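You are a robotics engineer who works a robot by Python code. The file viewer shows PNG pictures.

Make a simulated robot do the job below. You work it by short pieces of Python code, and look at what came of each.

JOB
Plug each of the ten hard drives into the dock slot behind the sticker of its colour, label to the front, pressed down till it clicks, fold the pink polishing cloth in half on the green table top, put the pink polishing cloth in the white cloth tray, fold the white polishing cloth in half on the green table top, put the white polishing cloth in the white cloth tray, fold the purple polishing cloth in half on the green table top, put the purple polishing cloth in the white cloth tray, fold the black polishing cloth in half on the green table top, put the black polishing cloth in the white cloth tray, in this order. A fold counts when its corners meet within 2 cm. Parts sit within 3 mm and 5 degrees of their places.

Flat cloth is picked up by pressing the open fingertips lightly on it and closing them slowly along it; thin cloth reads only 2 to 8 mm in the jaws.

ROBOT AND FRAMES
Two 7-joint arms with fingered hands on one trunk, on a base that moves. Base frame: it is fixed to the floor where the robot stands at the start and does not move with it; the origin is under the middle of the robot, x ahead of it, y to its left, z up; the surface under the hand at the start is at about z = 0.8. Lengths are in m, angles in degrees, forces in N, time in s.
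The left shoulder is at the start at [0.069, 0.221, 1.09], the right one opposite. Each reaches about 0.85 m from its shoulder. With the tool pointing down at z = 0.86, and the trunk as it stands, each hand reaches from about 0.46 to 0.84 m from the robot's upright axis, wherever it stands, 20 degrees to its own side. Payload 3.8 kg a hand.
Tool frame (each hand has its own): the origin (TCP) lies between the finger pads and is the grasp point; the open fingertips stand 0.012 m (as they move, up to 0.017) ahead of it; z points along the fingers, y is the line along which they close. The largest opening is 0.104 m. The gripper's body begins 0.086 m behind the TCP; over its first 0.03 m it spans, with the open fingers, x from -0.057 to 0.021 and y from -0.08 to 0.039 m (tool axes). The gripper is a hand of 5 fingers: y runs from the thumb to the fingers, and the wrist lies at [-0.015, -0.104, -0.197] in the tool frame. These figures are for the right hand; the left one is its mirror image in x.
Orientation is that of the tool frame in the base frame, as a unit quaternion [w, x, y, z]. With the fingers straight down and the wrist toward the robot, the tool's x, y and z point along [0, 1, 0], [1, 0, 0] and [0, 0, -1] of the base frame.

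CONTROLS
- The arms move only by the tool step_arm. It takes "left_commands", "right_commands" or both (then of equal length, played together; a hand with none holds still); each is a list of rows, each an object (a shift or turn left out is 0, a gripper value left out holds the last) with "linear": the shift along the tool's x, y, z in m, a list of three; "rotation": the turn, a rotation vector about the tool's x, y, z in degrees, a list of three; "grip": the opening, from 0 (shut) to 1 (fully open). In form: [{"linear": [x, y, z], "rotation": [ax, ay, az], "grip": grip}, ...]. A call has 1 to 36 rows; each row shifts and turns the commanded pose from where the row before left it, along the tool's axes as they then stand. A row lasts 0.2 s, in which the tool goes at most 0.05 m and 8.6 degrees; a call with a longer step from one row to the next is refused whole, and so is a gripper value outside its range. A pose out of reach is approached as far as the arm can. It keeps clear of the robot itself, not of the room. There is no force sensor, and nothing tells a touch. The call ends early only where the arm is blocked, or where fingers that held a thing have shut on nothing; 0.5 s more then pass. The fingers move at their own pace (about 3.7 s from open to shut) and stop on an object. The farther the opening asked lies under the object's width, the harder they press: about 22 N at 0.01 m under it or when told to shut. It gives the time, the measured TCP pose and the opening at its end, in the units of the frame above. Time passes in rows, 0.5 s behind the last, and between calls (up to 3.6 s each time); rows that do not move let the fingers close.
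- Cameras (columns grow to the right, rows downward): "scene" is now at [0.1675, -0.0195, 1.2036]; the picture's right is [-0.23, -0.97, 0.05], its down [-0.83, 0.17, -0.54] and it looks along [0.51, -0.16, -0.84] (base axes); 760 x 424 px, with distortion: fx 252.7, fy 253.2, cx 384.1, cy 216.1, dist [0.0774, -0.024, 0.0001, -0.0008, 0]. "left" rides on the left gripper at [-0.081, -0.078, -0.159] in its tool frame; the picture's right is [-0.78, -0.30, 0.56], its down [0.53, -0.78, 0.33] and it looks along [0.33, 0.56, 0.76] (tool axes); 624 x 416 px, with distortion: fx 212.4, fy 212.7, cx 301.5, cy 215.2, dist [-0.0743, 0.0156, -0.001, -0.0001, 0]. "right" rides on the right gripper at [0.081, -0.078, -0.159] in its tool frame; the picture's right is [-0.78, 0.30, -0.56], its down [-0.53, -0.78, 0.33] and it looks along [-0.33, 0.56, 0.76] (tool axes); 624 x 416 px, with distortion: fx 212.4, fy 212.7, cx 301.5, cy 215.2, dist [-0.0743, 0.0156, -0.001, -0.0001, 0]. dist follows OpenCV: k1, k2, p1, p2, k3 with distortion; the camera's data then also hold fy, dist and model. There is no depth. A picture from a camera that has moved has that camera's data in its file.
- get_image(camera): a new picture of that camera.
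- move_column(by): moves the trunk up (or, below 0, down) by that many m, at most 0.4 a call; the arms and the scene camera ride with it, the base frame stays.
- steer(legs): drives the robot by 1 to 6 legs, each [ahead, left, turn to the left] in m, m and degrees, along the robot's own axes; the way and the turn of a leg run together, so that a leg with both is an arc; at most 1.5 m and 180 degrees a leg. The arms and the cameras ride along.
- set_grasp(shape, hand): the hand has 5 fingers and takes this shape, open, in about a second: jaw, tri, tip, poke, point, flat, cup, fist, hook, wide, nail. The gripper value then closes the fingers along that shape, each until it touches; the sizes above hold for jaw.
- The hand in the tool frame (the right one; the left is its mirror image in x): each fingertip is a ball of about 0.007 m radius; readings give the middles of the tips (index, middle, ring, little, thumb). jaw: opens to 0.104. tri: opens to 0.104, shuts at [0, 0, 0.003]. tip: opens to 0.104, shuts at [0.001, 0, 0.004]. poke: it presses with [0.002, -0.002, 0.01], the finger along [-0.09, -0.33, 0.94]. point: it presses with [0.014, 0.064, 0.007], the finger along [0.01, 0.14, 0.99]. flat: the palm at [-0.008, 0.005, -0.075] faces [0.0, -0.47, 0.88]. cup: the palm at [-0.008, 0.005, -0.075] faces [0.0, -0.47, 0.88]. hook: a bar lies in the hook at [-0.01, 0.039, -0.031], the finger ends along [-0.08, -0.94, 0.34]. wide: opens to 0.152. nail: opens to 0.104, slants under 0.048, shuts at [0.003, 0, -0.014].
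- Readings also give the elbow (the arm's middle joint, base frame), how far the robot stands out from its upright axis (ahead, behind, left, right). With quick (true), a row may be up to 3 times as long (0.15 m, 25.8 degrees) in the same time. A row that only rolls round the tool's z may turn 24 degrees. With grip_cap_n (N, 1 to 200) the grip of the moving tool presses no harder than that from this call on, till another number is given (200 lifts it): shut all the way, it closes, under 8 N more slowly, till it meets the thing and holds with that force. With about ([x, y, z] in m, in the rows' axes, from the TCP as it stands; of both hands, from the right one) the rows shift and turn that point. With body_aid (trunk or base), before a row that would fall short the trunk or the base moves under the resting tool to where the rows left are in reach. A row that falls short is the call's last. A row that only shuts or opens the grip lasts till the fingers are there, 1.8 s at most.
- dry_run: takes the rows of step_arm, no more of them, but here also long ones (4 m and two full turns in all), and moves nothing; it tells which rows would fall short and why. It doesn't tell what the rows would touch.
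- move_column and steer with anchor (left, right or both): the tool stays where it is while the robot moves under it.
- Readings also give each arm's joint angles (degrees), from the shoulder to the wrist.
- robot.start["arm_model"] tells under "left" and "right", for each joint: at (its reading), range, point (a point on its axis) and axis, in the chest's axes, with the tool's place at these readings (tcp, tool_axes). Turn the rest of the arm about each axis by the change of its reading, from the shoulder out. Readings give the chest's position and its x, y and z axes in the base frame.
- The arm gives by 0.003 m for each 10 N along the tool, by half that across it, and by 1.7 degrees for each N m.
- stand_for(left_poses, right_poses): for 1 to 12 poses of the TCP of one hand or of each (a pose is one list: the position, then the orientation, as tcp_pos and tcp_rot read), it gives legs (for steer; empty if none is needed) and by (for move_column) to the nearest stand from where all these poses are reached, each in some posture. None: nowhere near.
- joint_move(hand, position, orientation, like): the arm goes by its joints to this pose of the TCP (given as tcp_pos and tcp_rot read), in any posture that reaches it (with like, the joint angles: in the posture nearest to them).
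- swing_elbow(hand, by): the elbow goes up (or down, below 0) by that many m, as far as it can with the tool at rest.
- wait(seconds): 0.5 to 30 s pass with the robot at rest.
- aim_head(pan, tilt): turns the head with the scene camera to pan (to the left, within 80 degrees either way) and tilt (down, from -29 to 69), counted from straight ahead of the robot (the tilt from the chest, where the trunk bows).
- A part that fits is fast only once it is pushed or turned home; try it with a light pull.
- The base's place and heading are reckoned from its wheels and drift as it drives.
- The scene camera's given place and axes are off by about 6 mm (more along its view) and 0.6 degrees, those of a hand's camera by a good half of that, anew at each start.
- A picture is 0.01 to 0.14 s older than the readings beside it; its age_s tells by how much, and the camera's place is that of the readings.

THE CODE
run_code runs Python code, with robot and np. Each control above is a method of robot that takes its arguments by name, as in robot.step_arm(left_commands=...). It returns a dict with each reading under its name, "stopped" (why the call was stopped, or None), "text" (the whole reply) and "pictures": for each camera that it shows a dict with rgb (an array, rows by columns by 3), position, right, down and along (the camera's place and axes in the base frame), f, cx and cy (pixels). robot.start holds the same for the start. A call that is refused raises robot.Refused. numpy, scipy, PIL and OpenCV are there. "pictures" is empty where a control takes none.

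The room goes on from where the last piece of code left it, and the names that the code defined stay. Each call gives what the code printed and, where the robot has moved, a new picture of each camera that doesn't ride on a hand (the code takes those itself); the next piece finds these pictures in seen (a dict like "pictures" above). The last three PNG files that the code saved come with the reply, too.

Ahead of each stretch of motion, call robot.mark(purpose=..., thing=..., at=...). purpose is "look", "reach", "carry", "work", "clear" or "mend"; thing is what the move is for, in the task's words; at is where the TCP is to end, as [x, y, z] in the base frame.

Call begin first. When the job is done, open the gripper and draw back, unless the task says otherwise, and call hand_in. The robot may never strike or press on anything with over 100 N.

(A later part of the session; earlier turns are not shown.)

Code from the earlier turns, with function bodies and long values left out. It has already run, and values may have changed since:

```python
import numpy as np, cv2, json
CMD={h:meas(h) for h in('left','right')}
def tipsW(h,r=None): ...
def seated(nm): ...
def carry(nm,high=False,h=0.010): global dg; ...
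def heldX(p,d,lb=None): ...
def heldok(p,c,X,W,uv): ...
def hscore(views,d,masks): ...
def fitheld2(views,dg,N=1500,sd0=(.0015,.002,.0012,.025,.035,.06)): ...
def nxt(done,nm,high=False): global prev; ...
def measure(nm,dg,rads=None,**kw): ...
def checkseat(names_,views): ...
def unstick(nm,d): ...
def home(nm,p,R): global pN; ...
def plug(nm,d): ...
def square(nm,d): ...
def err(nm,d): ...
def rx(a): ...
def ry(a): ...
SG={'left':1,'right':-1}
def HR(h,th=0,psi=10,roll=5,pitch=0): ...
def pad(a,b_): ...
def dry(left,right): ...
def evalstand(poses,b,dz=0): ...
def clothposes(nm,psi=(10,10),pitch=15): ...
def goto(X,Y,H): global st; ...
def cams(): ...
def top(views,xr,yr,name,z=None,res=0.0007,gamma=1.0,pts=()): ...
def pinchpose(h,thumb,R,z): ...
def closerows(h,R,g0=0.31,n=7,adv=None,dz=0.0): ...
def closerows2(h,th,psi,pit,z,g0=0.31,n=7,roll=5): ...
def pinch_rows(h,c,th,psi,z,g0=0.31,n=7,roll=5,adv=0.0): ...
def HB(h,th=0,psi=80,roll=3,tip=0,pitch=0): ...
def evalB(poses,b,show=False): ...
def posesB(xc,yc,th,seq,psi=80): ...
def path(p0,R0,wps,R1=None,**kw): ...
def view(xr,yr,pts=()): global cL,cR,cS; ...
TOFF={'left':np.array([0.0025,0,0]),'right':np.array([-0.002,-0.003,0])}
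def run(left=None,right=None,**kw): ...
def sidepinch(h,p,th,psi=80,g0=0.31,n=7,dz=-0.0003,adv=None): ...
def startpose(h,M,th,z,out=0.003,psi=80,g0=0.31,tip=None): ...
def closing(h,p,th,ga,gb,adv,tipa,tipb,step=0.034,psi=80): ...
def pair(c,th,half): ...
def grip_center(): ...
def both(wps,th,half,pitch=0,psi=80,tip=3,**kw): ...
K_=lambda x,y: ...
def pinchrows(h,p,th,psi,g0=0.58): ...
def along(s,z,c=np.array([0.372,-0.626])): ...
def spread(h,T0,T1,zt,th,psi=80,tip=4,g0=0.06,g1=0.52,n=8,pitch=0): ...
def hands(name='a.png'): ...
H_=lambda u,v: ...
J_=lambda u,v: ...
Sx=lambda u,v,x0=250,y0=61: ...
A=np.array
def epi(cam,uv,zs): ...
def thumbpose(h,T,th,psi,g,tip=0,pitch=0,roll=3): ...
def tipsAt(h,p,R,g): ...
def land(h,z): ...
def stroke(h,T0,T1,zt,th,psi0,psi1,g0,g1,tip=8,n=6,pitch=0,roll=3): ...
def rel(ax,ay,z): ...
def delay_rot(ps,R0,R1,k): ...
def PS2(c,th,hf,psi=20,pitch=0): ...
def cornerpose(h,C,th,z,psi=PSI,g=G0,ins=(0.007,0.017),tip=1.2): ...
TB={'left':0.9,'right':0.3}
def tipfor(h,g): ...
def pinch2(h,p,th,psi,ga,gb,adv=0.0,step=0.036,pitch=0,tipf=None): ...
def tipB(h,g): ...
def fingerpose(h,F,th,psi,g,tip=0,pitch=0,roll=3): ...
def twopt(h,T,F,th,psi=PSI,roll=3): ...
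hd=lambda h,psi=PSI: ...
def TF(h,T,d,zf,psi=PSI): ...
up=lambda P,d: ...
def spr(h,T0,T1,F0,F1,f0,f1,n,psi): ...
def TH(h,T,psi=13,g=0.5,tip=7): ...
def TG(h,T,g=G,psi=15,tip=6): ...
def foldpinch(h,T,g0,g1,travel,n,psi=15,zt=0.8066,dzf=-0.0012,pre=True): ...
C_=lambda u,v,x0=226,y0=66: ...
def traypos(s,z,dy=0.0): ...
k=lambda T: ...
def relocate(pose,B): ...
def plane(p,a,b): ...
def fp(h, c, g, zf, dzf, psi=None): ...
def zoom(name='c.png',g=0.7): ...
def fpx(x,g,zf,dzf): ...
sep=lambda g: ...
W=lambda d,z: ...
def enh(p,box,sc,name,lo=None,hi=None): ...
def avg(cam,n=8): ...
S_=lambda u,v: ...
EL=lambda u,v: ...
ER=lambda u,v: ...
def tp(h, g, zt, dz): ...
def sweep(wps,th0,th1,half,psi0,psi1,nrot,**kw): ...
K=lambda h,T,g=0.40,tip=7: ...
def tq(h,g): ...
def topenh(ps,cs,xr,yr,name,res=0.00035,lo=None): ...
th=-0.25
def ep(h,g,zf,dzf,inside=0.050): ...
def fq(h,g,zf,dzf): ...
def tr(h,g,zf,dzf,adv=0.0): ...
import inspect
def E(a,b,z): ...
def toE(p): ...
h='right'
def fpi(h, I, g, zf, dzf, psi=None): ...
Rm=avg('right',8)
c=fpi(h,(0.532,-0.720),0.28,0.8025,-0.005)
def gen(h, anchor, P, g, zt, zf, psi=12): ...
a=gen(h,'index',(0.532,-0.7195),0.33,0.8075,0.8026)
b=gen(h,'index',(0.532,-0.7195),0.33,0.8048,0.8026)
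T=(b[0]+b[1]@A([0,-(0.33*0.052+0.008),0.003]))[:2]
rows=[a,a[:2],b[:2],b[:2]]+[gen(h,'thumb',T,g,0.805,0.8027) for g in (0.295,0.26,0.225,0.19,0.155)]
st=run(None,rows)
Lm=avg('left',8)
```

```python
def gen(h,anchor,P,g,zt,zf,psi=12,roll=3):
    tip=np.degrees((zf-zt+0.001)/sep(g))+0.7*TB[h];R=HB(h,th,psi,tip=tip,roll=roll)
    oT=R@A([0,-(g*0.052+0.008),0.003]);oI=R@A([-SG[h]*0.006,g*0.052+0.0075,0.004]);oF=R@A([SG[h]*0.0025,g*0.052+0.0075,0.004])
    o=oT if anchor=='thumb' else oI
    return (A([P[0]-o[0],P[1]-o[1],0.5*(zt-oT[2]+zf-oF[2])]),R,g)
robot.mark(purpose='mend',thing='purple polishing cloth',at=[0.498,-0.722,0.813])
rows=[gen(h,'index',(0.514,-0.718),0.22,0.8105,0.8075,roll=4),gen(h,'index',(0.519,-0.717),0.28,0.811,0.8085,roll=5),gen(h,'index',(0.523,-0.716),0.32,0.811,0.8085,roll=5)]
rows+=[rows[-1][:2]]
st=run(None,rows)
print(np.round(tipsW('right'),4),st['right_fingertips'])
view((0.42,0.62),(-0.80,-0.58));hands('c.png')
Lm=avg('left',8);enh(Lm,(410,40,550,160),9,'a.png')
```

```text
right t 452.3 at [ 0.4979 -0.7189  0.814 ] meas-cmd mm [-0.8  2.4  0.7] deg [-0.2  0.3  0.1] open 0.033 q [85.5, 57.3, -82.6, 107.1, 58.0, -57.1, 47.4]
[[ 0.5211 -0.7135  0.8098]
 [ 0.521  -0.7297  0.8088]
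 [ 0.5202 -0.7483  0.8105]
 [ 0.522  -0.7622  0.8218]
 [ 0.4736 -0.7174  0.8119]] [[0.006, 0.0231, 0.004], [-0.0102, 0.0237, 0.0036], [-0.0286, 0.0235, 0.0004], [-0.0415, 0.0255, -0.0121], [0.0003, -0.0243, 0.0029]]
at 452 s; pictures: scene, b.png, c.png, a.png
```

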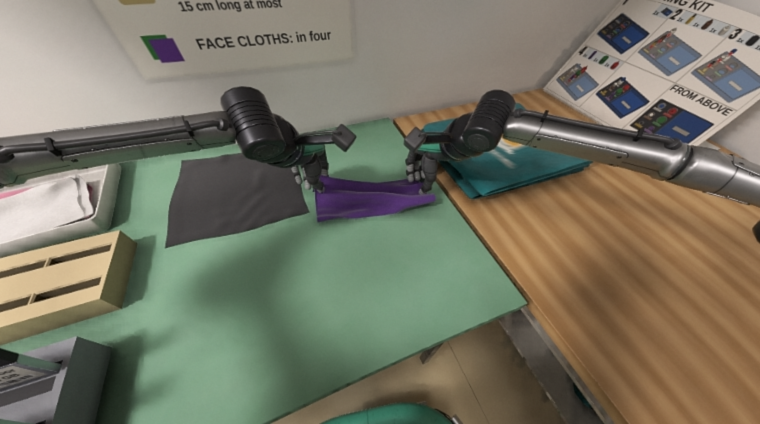

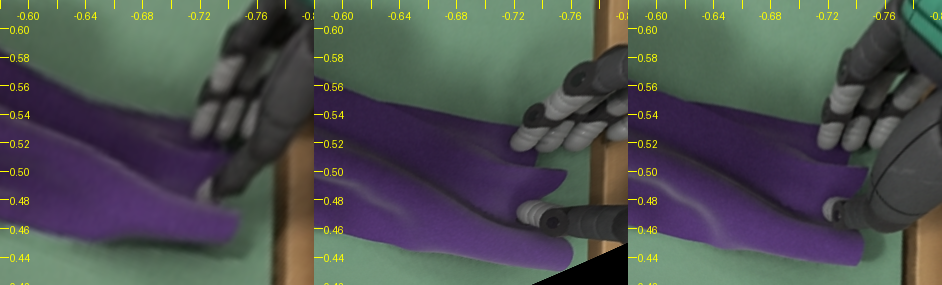

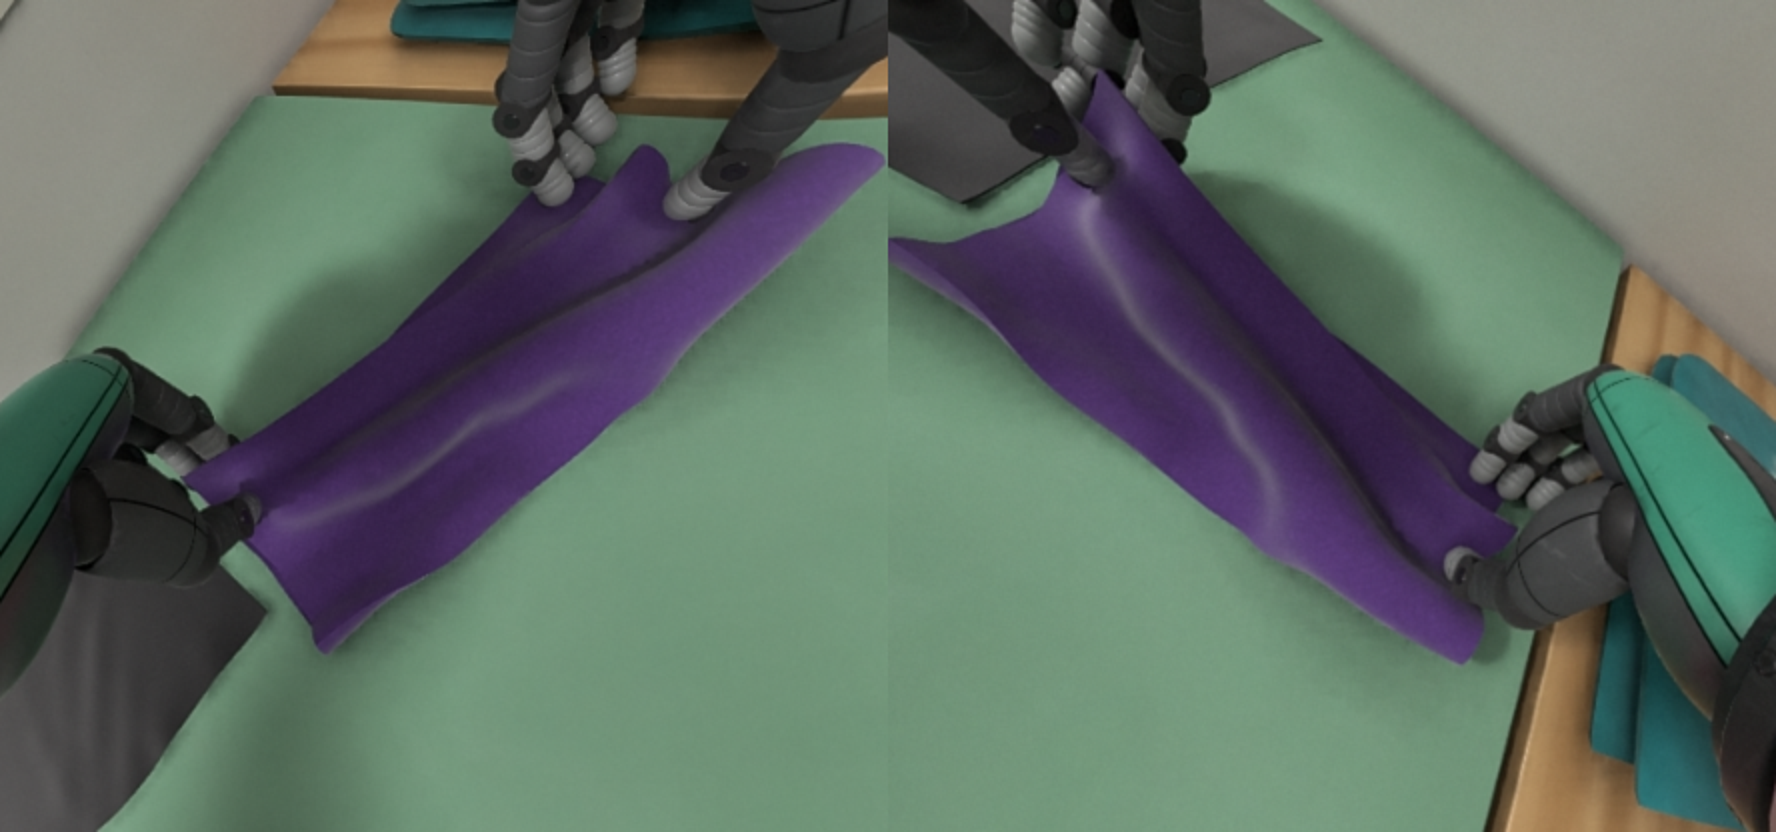

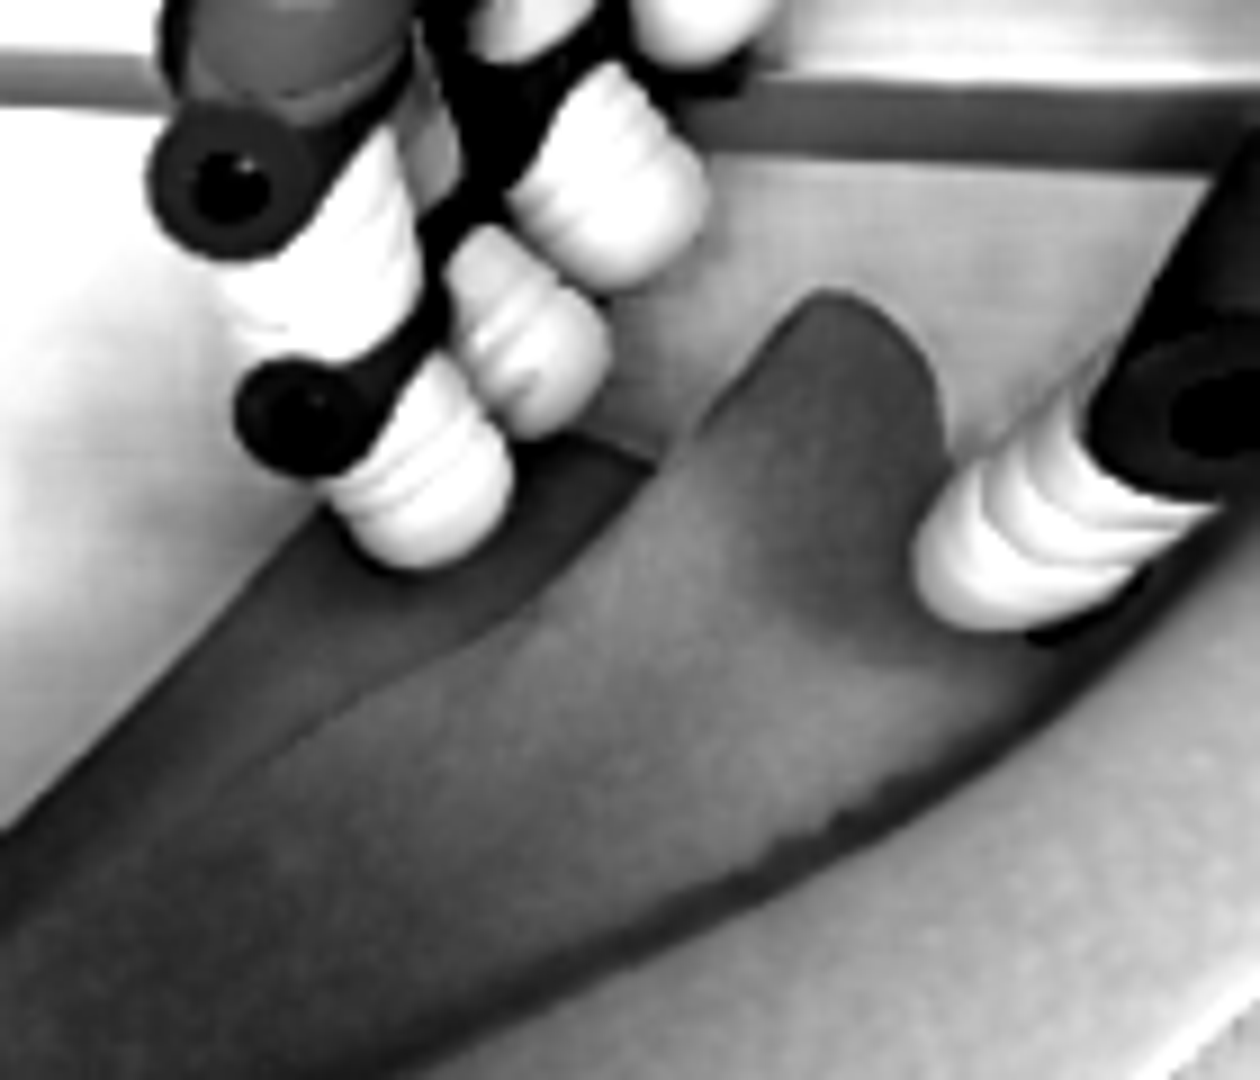

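```python
def genm(h,tips,T,zt,zf,psi=12,roll=5):
    # tips: tool-frame tip centres; thumb over T at zt, mean of index+middle at zf
    tips=np.array(tips);F=0.5*(tips[0]+tips[1]);Th=tips[4]
    from scipy.optimize import brentq
    tip=brentq(lambda t:(HB(h,th,psi,tip=t,roll=roll)@(F-Th))[2]-(zf-zt),-35,35)
    R=HB(h,th,psi,tip=tip,roll=roll);return A([T[0],T[1],zt])-R@Th,R
robot.mark(purpose='reach',thing='purple polishing cloth',at=[0.488,-0.722,0.808])
t0=np.array(st['right_fingertips']);T=A([0.4765,-0.7205])
p,R=genm(h,t0,T,0.8036,0.8016)
st=run(None,[((p+CMD[h][0])/2,R),(p,R),(p,R)])
print(np.round(tipsW('right'),4),st['right_fingertips'])
def predict(t,dg,k=1.0):
    t=np.array(t);n=dg*0.052
    t[4]+=[0,n*(1+1.45*k),-n*0.43*k];t[:4]+=[0,-n*(1+0.4*k),-n*0.12*k];return t
g=0.27;p,R=genm(h,predict(t0,0.05),T+[0.001,0],0.8036,0.8016)
st=run(None,[(p,R,g),(p,R)])
print(np.round(tipsW('right'),4),st['right_fingertips'])
view((0.42,0.62),(-0.80,-0.58))
Lm=avg('left',8);enh(Lm,(410,40,550,160),9,'a.png')
```

```text
right t 453.2 at [ 0.5    -0.7194  0.8099] meas-cmd mm [-0.8  2.6  3.9] deg [0.1 0.1 0.1] open 0.0338 q [84.7, 57.3, -82.6, 106.7, 57.1, -55.7, 47.6]
[[ 0.5233 -0.714   0.806 ]
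 [ 0.5225 -0.7305  0.8058]
 [ 0.5223 -0.7487  0.8065]
 [ 0.524  -0.7628  0.8178]
 [ 0.4756 -0.718   0.8072]] [[0.006, 0.0231, 0.004], [-0.0105, 0.023, 0.0027], [-0.0286, 0.0235, 0.0004], [-0.0415, 0.0255, -0.0121], [0.0002, -0.0244, 0.0032]]
right t 454.1 at [ 0.4957 -0.7191  0.8091] meas-cmd mm [0.3 2.6 3.8] deg [-0.2 -0.3  0.1] open 0.0248 q [84.1, 58.5, -82.7, 108.8, 54.9, -55.0, 49.1]
[[ 0.5104 -0.7136  0.8062]
 [ 0.5169 -0.7306  0.8053]
 [ 0.5109 -0.748   0.8071]
 [ 0.5133 -0.7634  0.8176]
 [ 0.4868 -0.7179  0.8093]] [[0.0058, 0.0145, 0.0034], [-0.011, 0.0216, 0.003], [-0.0284, 0.0163, -0.0003], [-0.0427, 0.0193, -0.0121], [0.0009, -0.0089, -0.0001]]
at 455 s; pictures: scene, b.png, c.png, a.png
```

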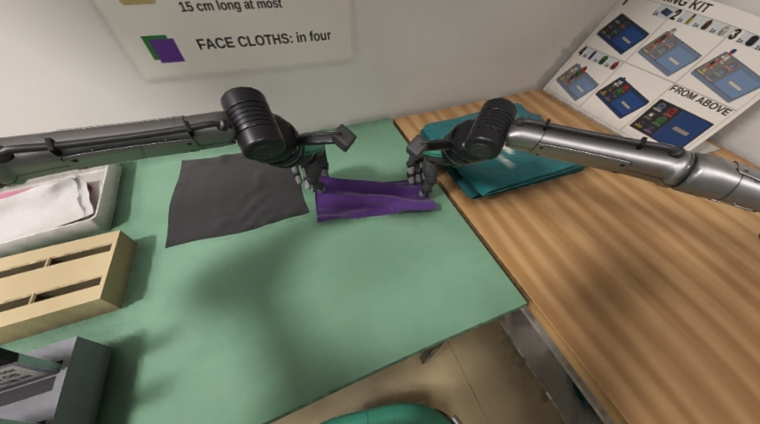

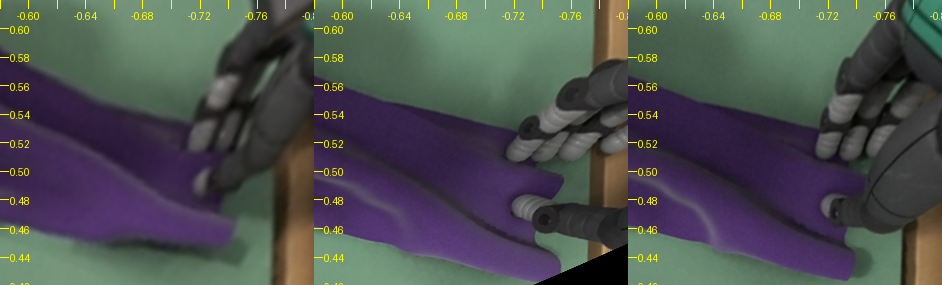

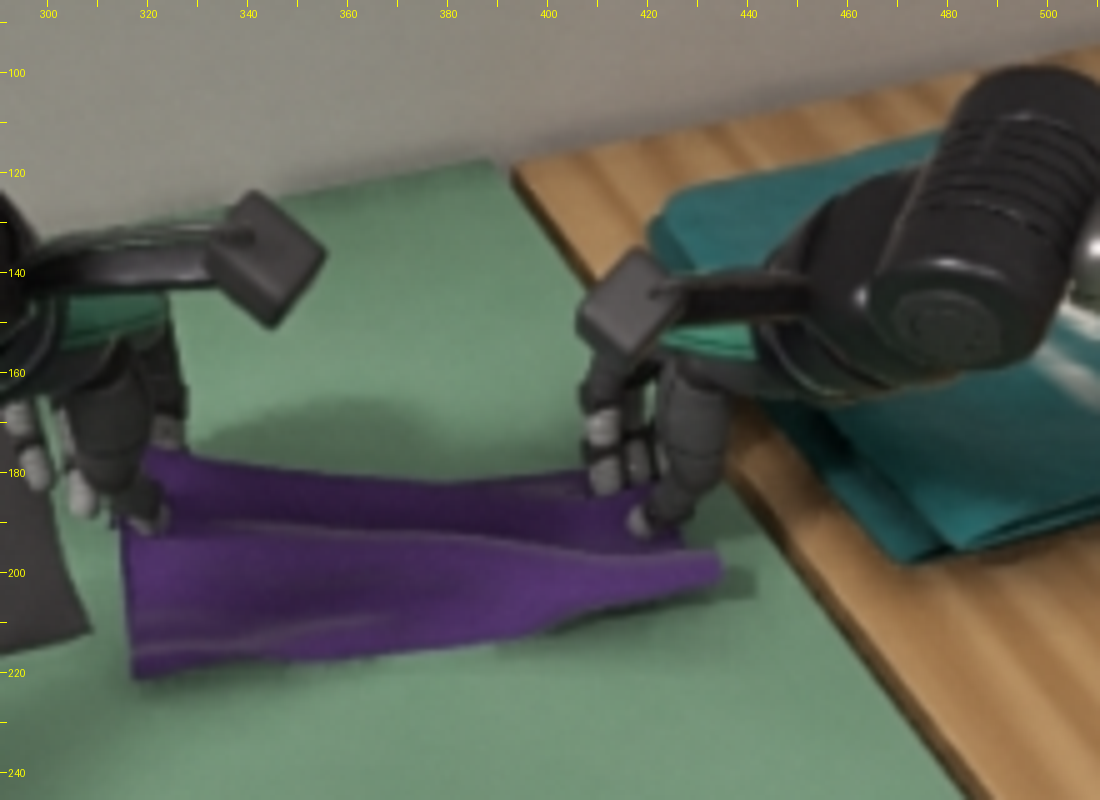

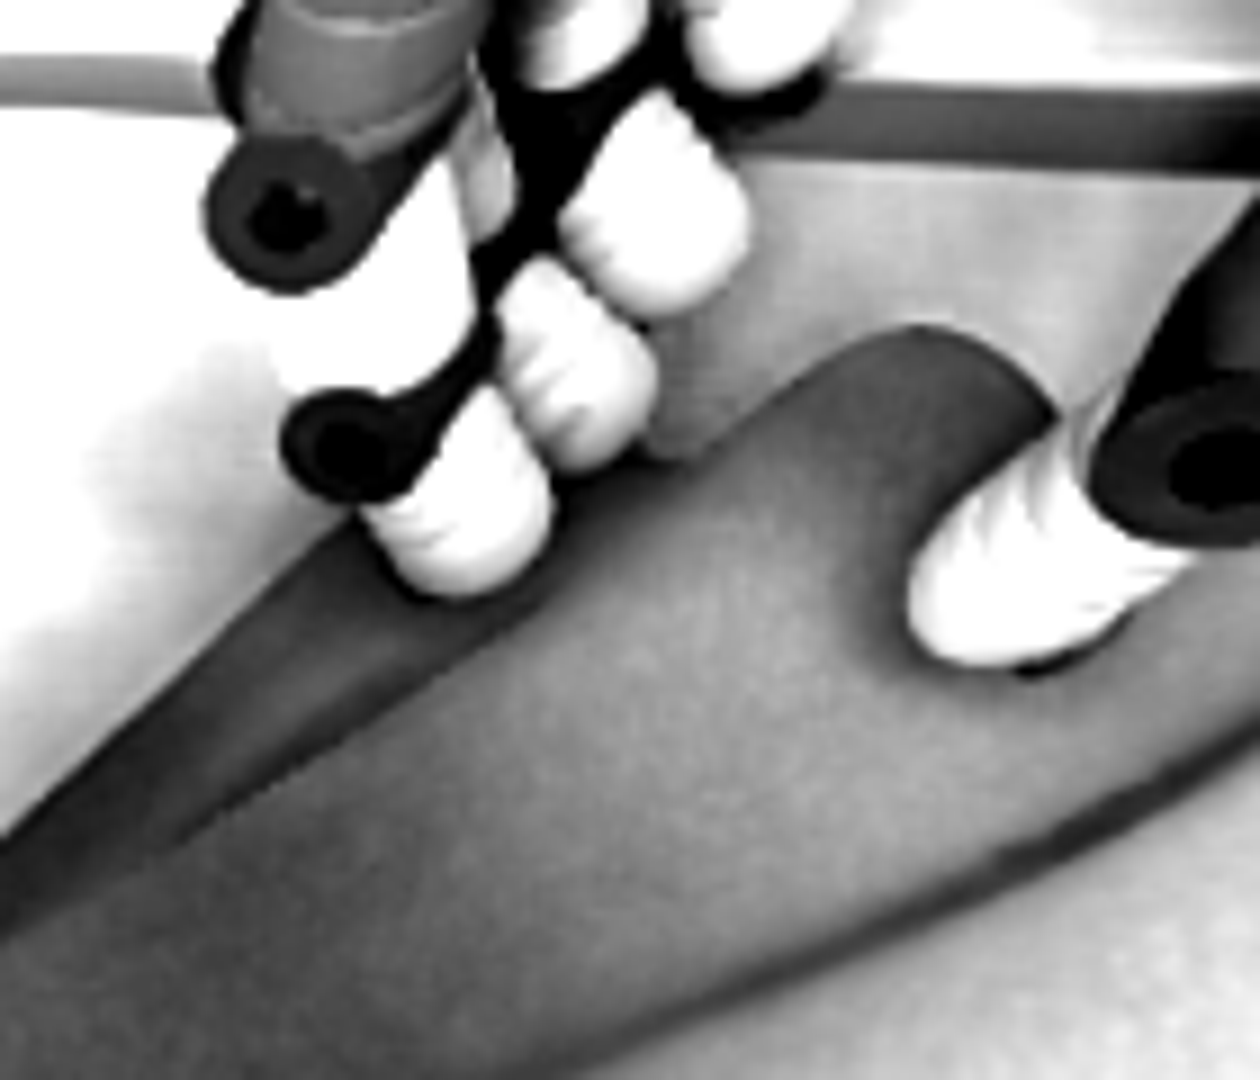

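```python
def nomt(h,g):
    s=-SG[h];o=g*0.052+0.007
    return np.array([[s*0.006,o-0.0003,0.004],[-s*0.0105,o,0.0036],[-s*0.0285,o,0.0004],[-s*0.042,o+0.002,-0.012],[0,-o-0.0007,0.003]])
robot.mark(purpose='reach',thing='purple polishing cloth',at=[0.488,-0.722,0.81])
T=A([0.4545,-0.7195])
r1=genm(h,nomt(h,0.35),T+[0.018,0],0.8125,0.8085);r2=genm(h,nomt(h,0.43),T+[0.008,0],0.814,0.8095);r3=genm(h,nomt(h,0.50),T,0.814,0.8105);r4=genm(h,nomt(h,0.50),T,0.808,0.8075);r5=genm(h,nomt(h,0.50),T,0.8045,0.8055)
st=run(None,[r1+(0.35,),r2+(0.43,),r3+(0.5,),r3,r4,r5,r5])
print(np.round(tipsW('right'),4),st['right_fingertips'])
view((0.40,0.60),(-0.80,-0.58));hands('c.png')
Lm=avg('left',8);enh(Lm,(410,40,570,160),8,'a.png')
```

```text
right t 456.5 at [ 0.4871 -0.719   0.8119] meas-cmd mm [-1.   2.1  3.4] deg [-0.   0.1  0.1] open 0.0499 q [83.1, 60.7, -82.1, 111.8, 52.8, -54.2, 50.8]
[[ 0.5207 -0.7141  0.8095]
 [ 0.5196 -0.7307  0.8075]
 [ 0.5196 -0.7482  0.8104]
 [ 0.5203 -0.7643  0.8209]
 [ 0.4526 -0.7174  0.8076]] [[0.0059, 0.0333, 0.0039], [-0.0109, 0.0328, 0.0044], [-0.028, 0.0335, 0.0], [-0.0431, 0.0351, -0.0118], [0.0, -0.0346, 0.0033]]
at 457 s; pictures: scene, b.png, c.png, a.png
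```

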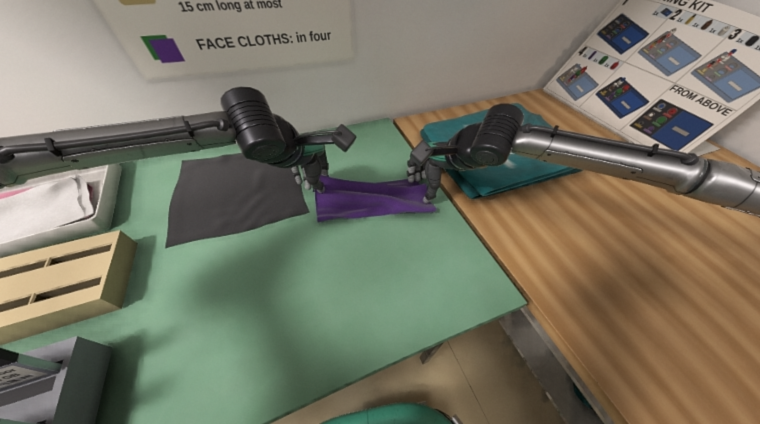

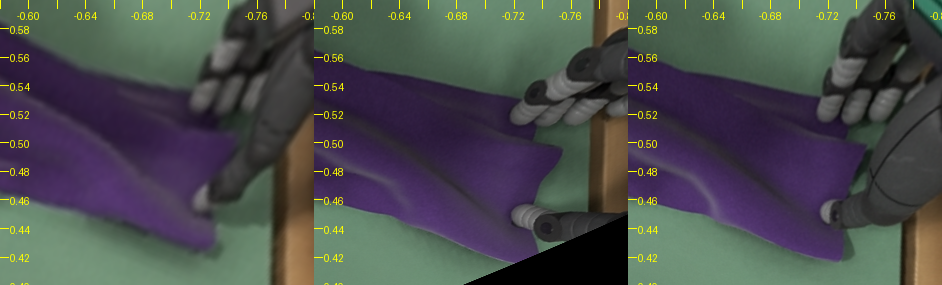

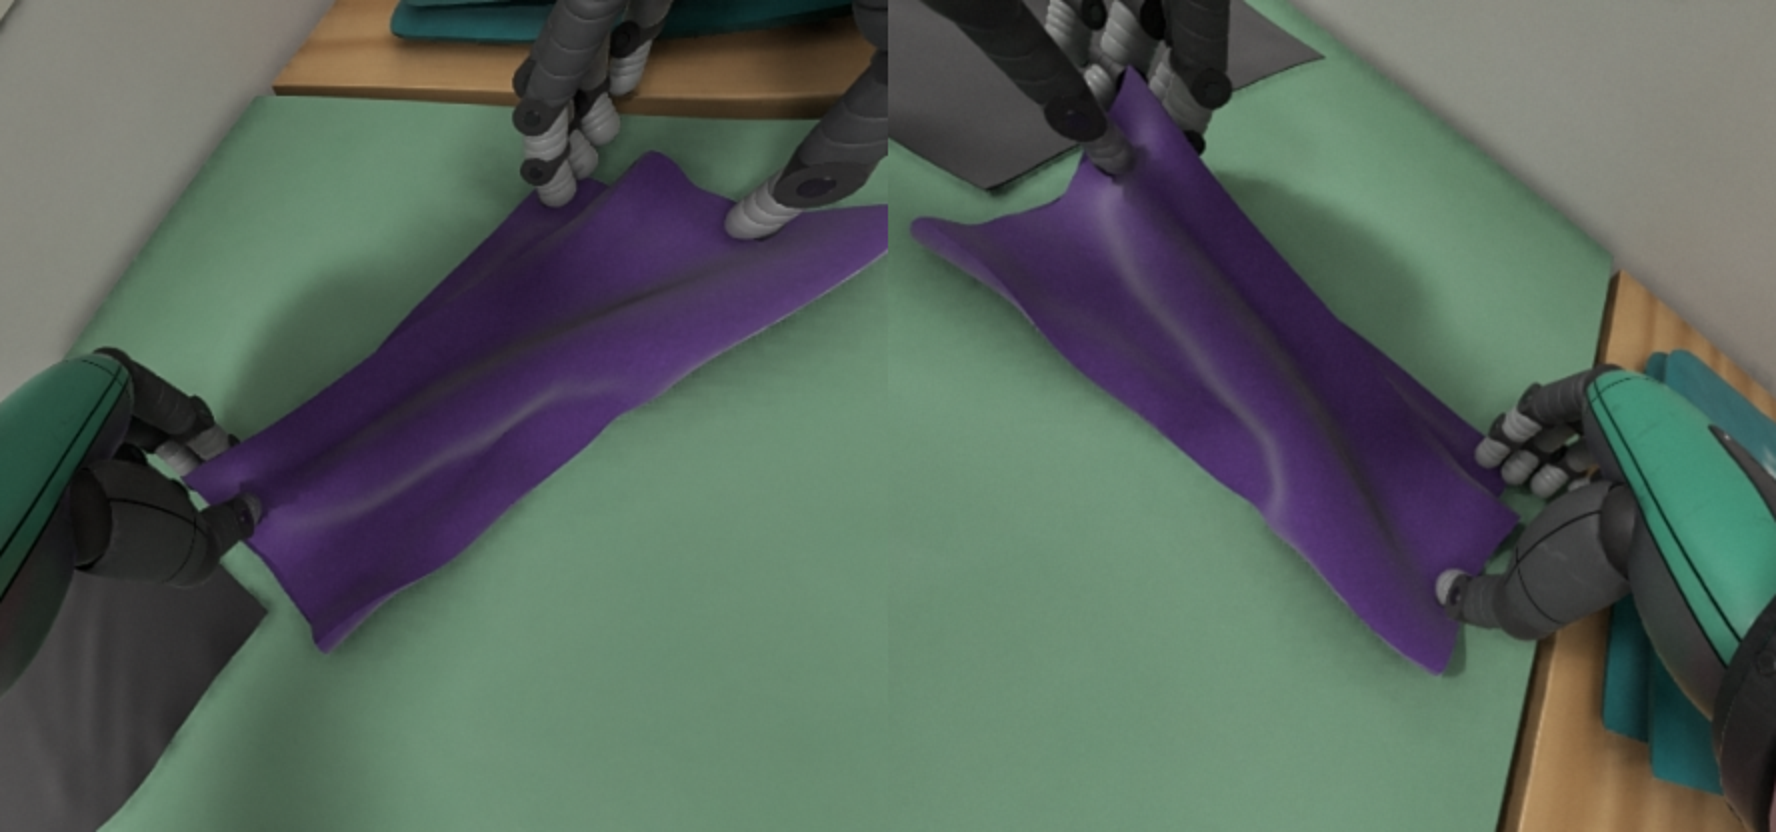

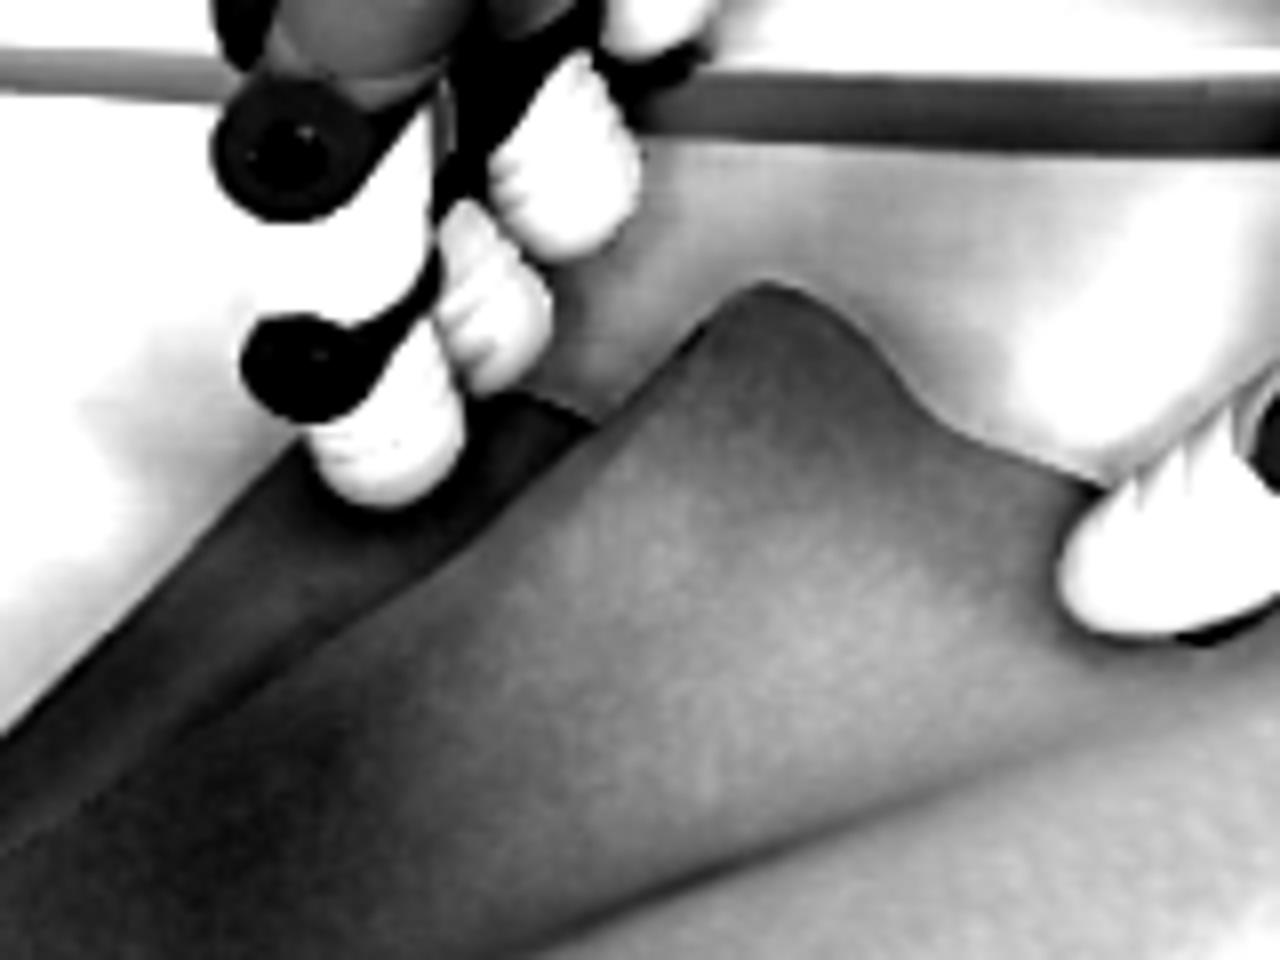

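```python
def curlt(h,g):
    t=nomt(h,g);t[4]+=[0,0.0128,-0.003];t[0]+=[0,-0.006,-0.0006];t[1]+=[0,-0.003,-0.0006];t[2]+=[0,-0.005,-0.0005];return t
a=genm(h,nomt(h,0.50),T+[0.005,0],0.8045,0.8055)
b=genm(h,curlt(h,0.465),A([0.4745,-0.7195]),0.8045,0.8045)
print(CMD[h][0],a[0],b[0])
st=run(None,[a,b+(0.465,),b])
print(np.round(tipsW('right'),4),st['right_fingertips'])
view((0.40,0.60),(-0.80,-0.58));hands('c.png')
Lm=avg('left',8);enh(Lm,(410,40,570,160),8,'a.png')
```

```text
[ 0.48805717 -0.72112352  0.80849627] [ 0.49305717 -0.72112352  0.80849627] [ 0.49351205 -0.72027156  0.80591171]
right t 457.6 at [ 0.492  -0.718   0.8122] meas-cmd mm [-1.5  2.3  6.3] deg [0.1 0.3 0.2] open 0.0471 q [84.2, 61.0, -84.3, 112.1, 50.2, -51.6, 53.0]
[[ 0.522  -0.7132  0.8109]
 [ 0.5232 -0.7292  0.809 ]
 [ 0.5206 -0.7469  0.8117]
 [ 0.5212 -0.763   0.8224]
 [ 0.4608 -0.7163  0.8075]] [[0.0056, 0.0296, 0.0039], [-0.0105, 0.0313, 0.0045], [-0.0279, 0.0295, 0.0001], [-0.043, 0.0315, -0.0119], [0.0003, -0.0315, 0.0026]]
at 458 s; pictures: scene, b.png, c.png, a.png
```

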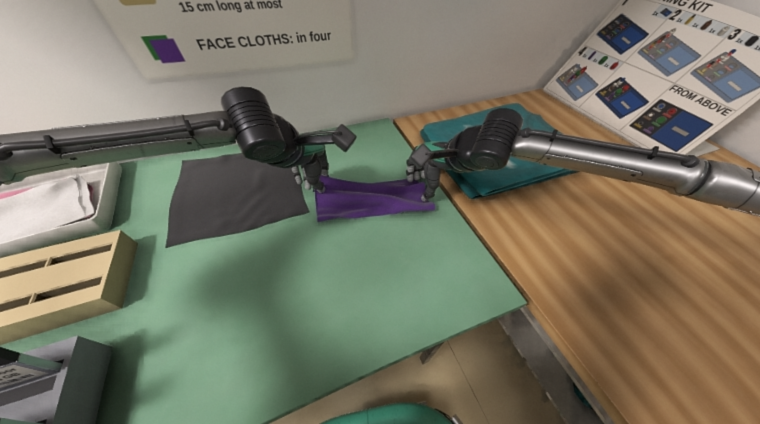

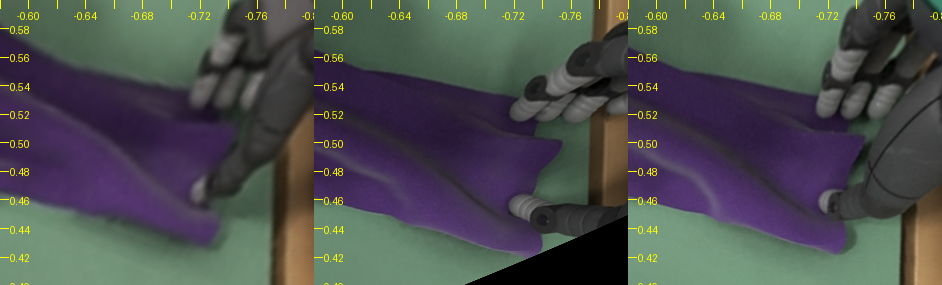

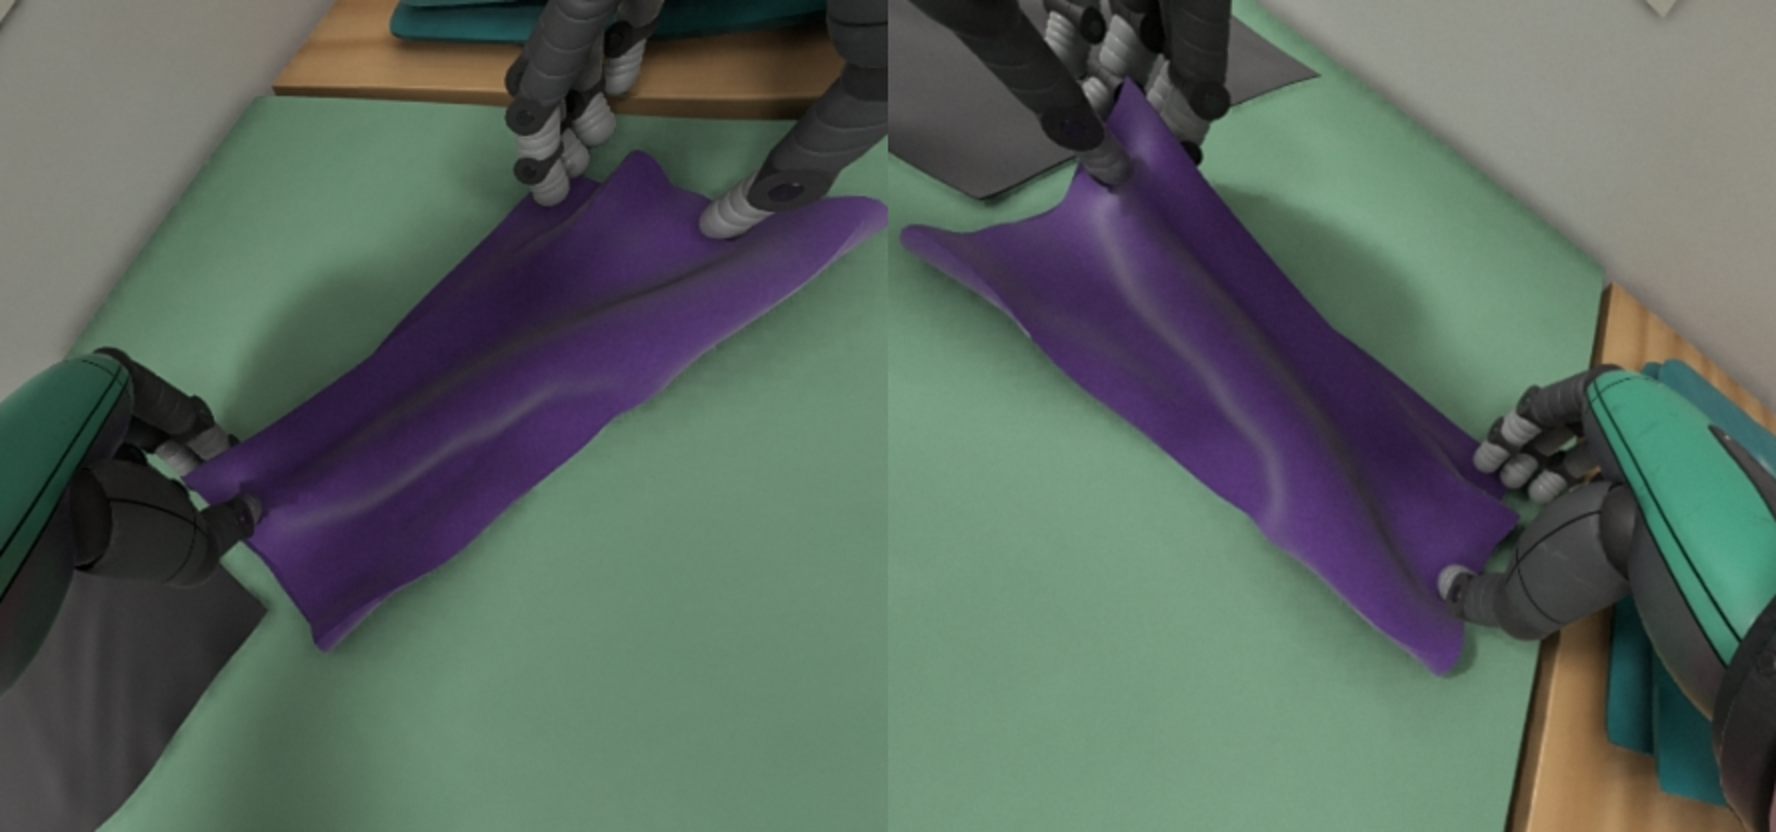

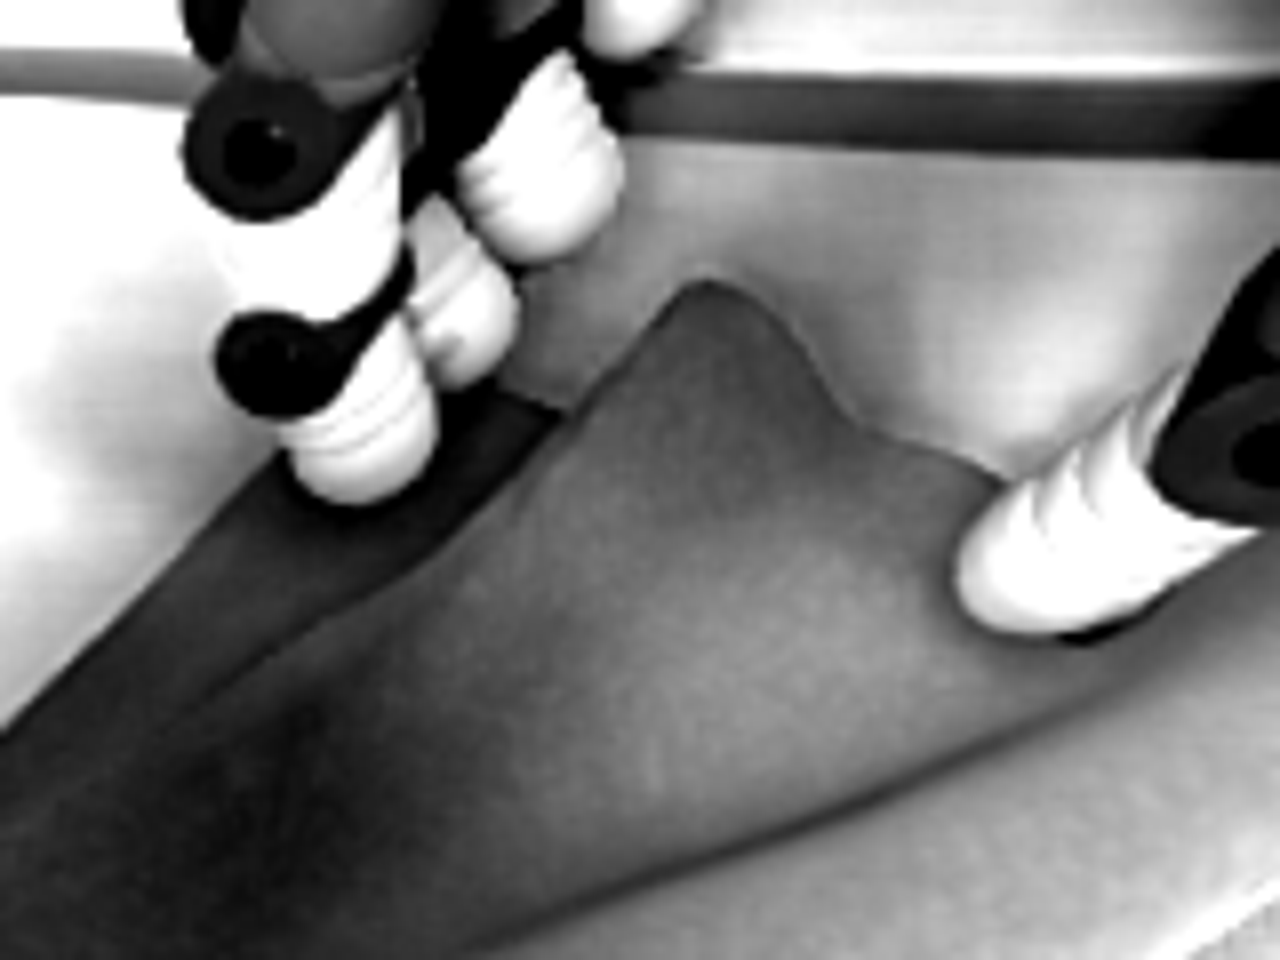

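```python
g=0.465;tn=nomt(h,g)
P=lambda x,zt,zf:genm(h,tn,A([x,-0.7195]),zt,zf)
rows=[P(0.466,0.8045,0.8065),P(0.470,0.8045,0.8065),P(0.474,0.8045,0.8065),P(0.474,0.8105,0.8105),P(0.468,0.8115,0.811),P(0.4625,0.8105,0.8095),P(0.4625,0.8045,0.8025),P(0.4625,0.8045,0.8025)]
st=run(None,rows)
print(np.round(tipsW('right'),4),st['right_fingertips'])
view((0.40,0.60),(-0.80,-0.58));hands('c.png')
Lm=avg('left',8);enh(Lm,(410,40,570,160),8,'a.png')
```

```text
right t 459.3 at [ 0.4939 -0.7188  0.8102] meas-cmd mm [-0.5  2.3  3.2] deg [-0.1 -0.1 -0.1] open 0.048 q [85.4, 58.4, -83.7, 108.7, 56.1, -55.6, 49.2]
[[ 0.5248 -0.713   0.8054]
 [ 0.5247 -0.7302  0.8044]
 [ 0.5235 -0.7475  0.808 ]
 [ 0.5258 -0.7639  0.817 ]
 [ 0.4624 -0.717   0.8081]] [[0.0067, 0.0307, 0.0049], [-0.0105, 0.0313, 0.0045], [-0.0275, 0.0308, -0.0006], [-0.0429, 0.0337, -0.011], [0.0003, -0.0315, 0.0026]]
at 459 s; pictures: scene, b.png, c.png, a.png
```

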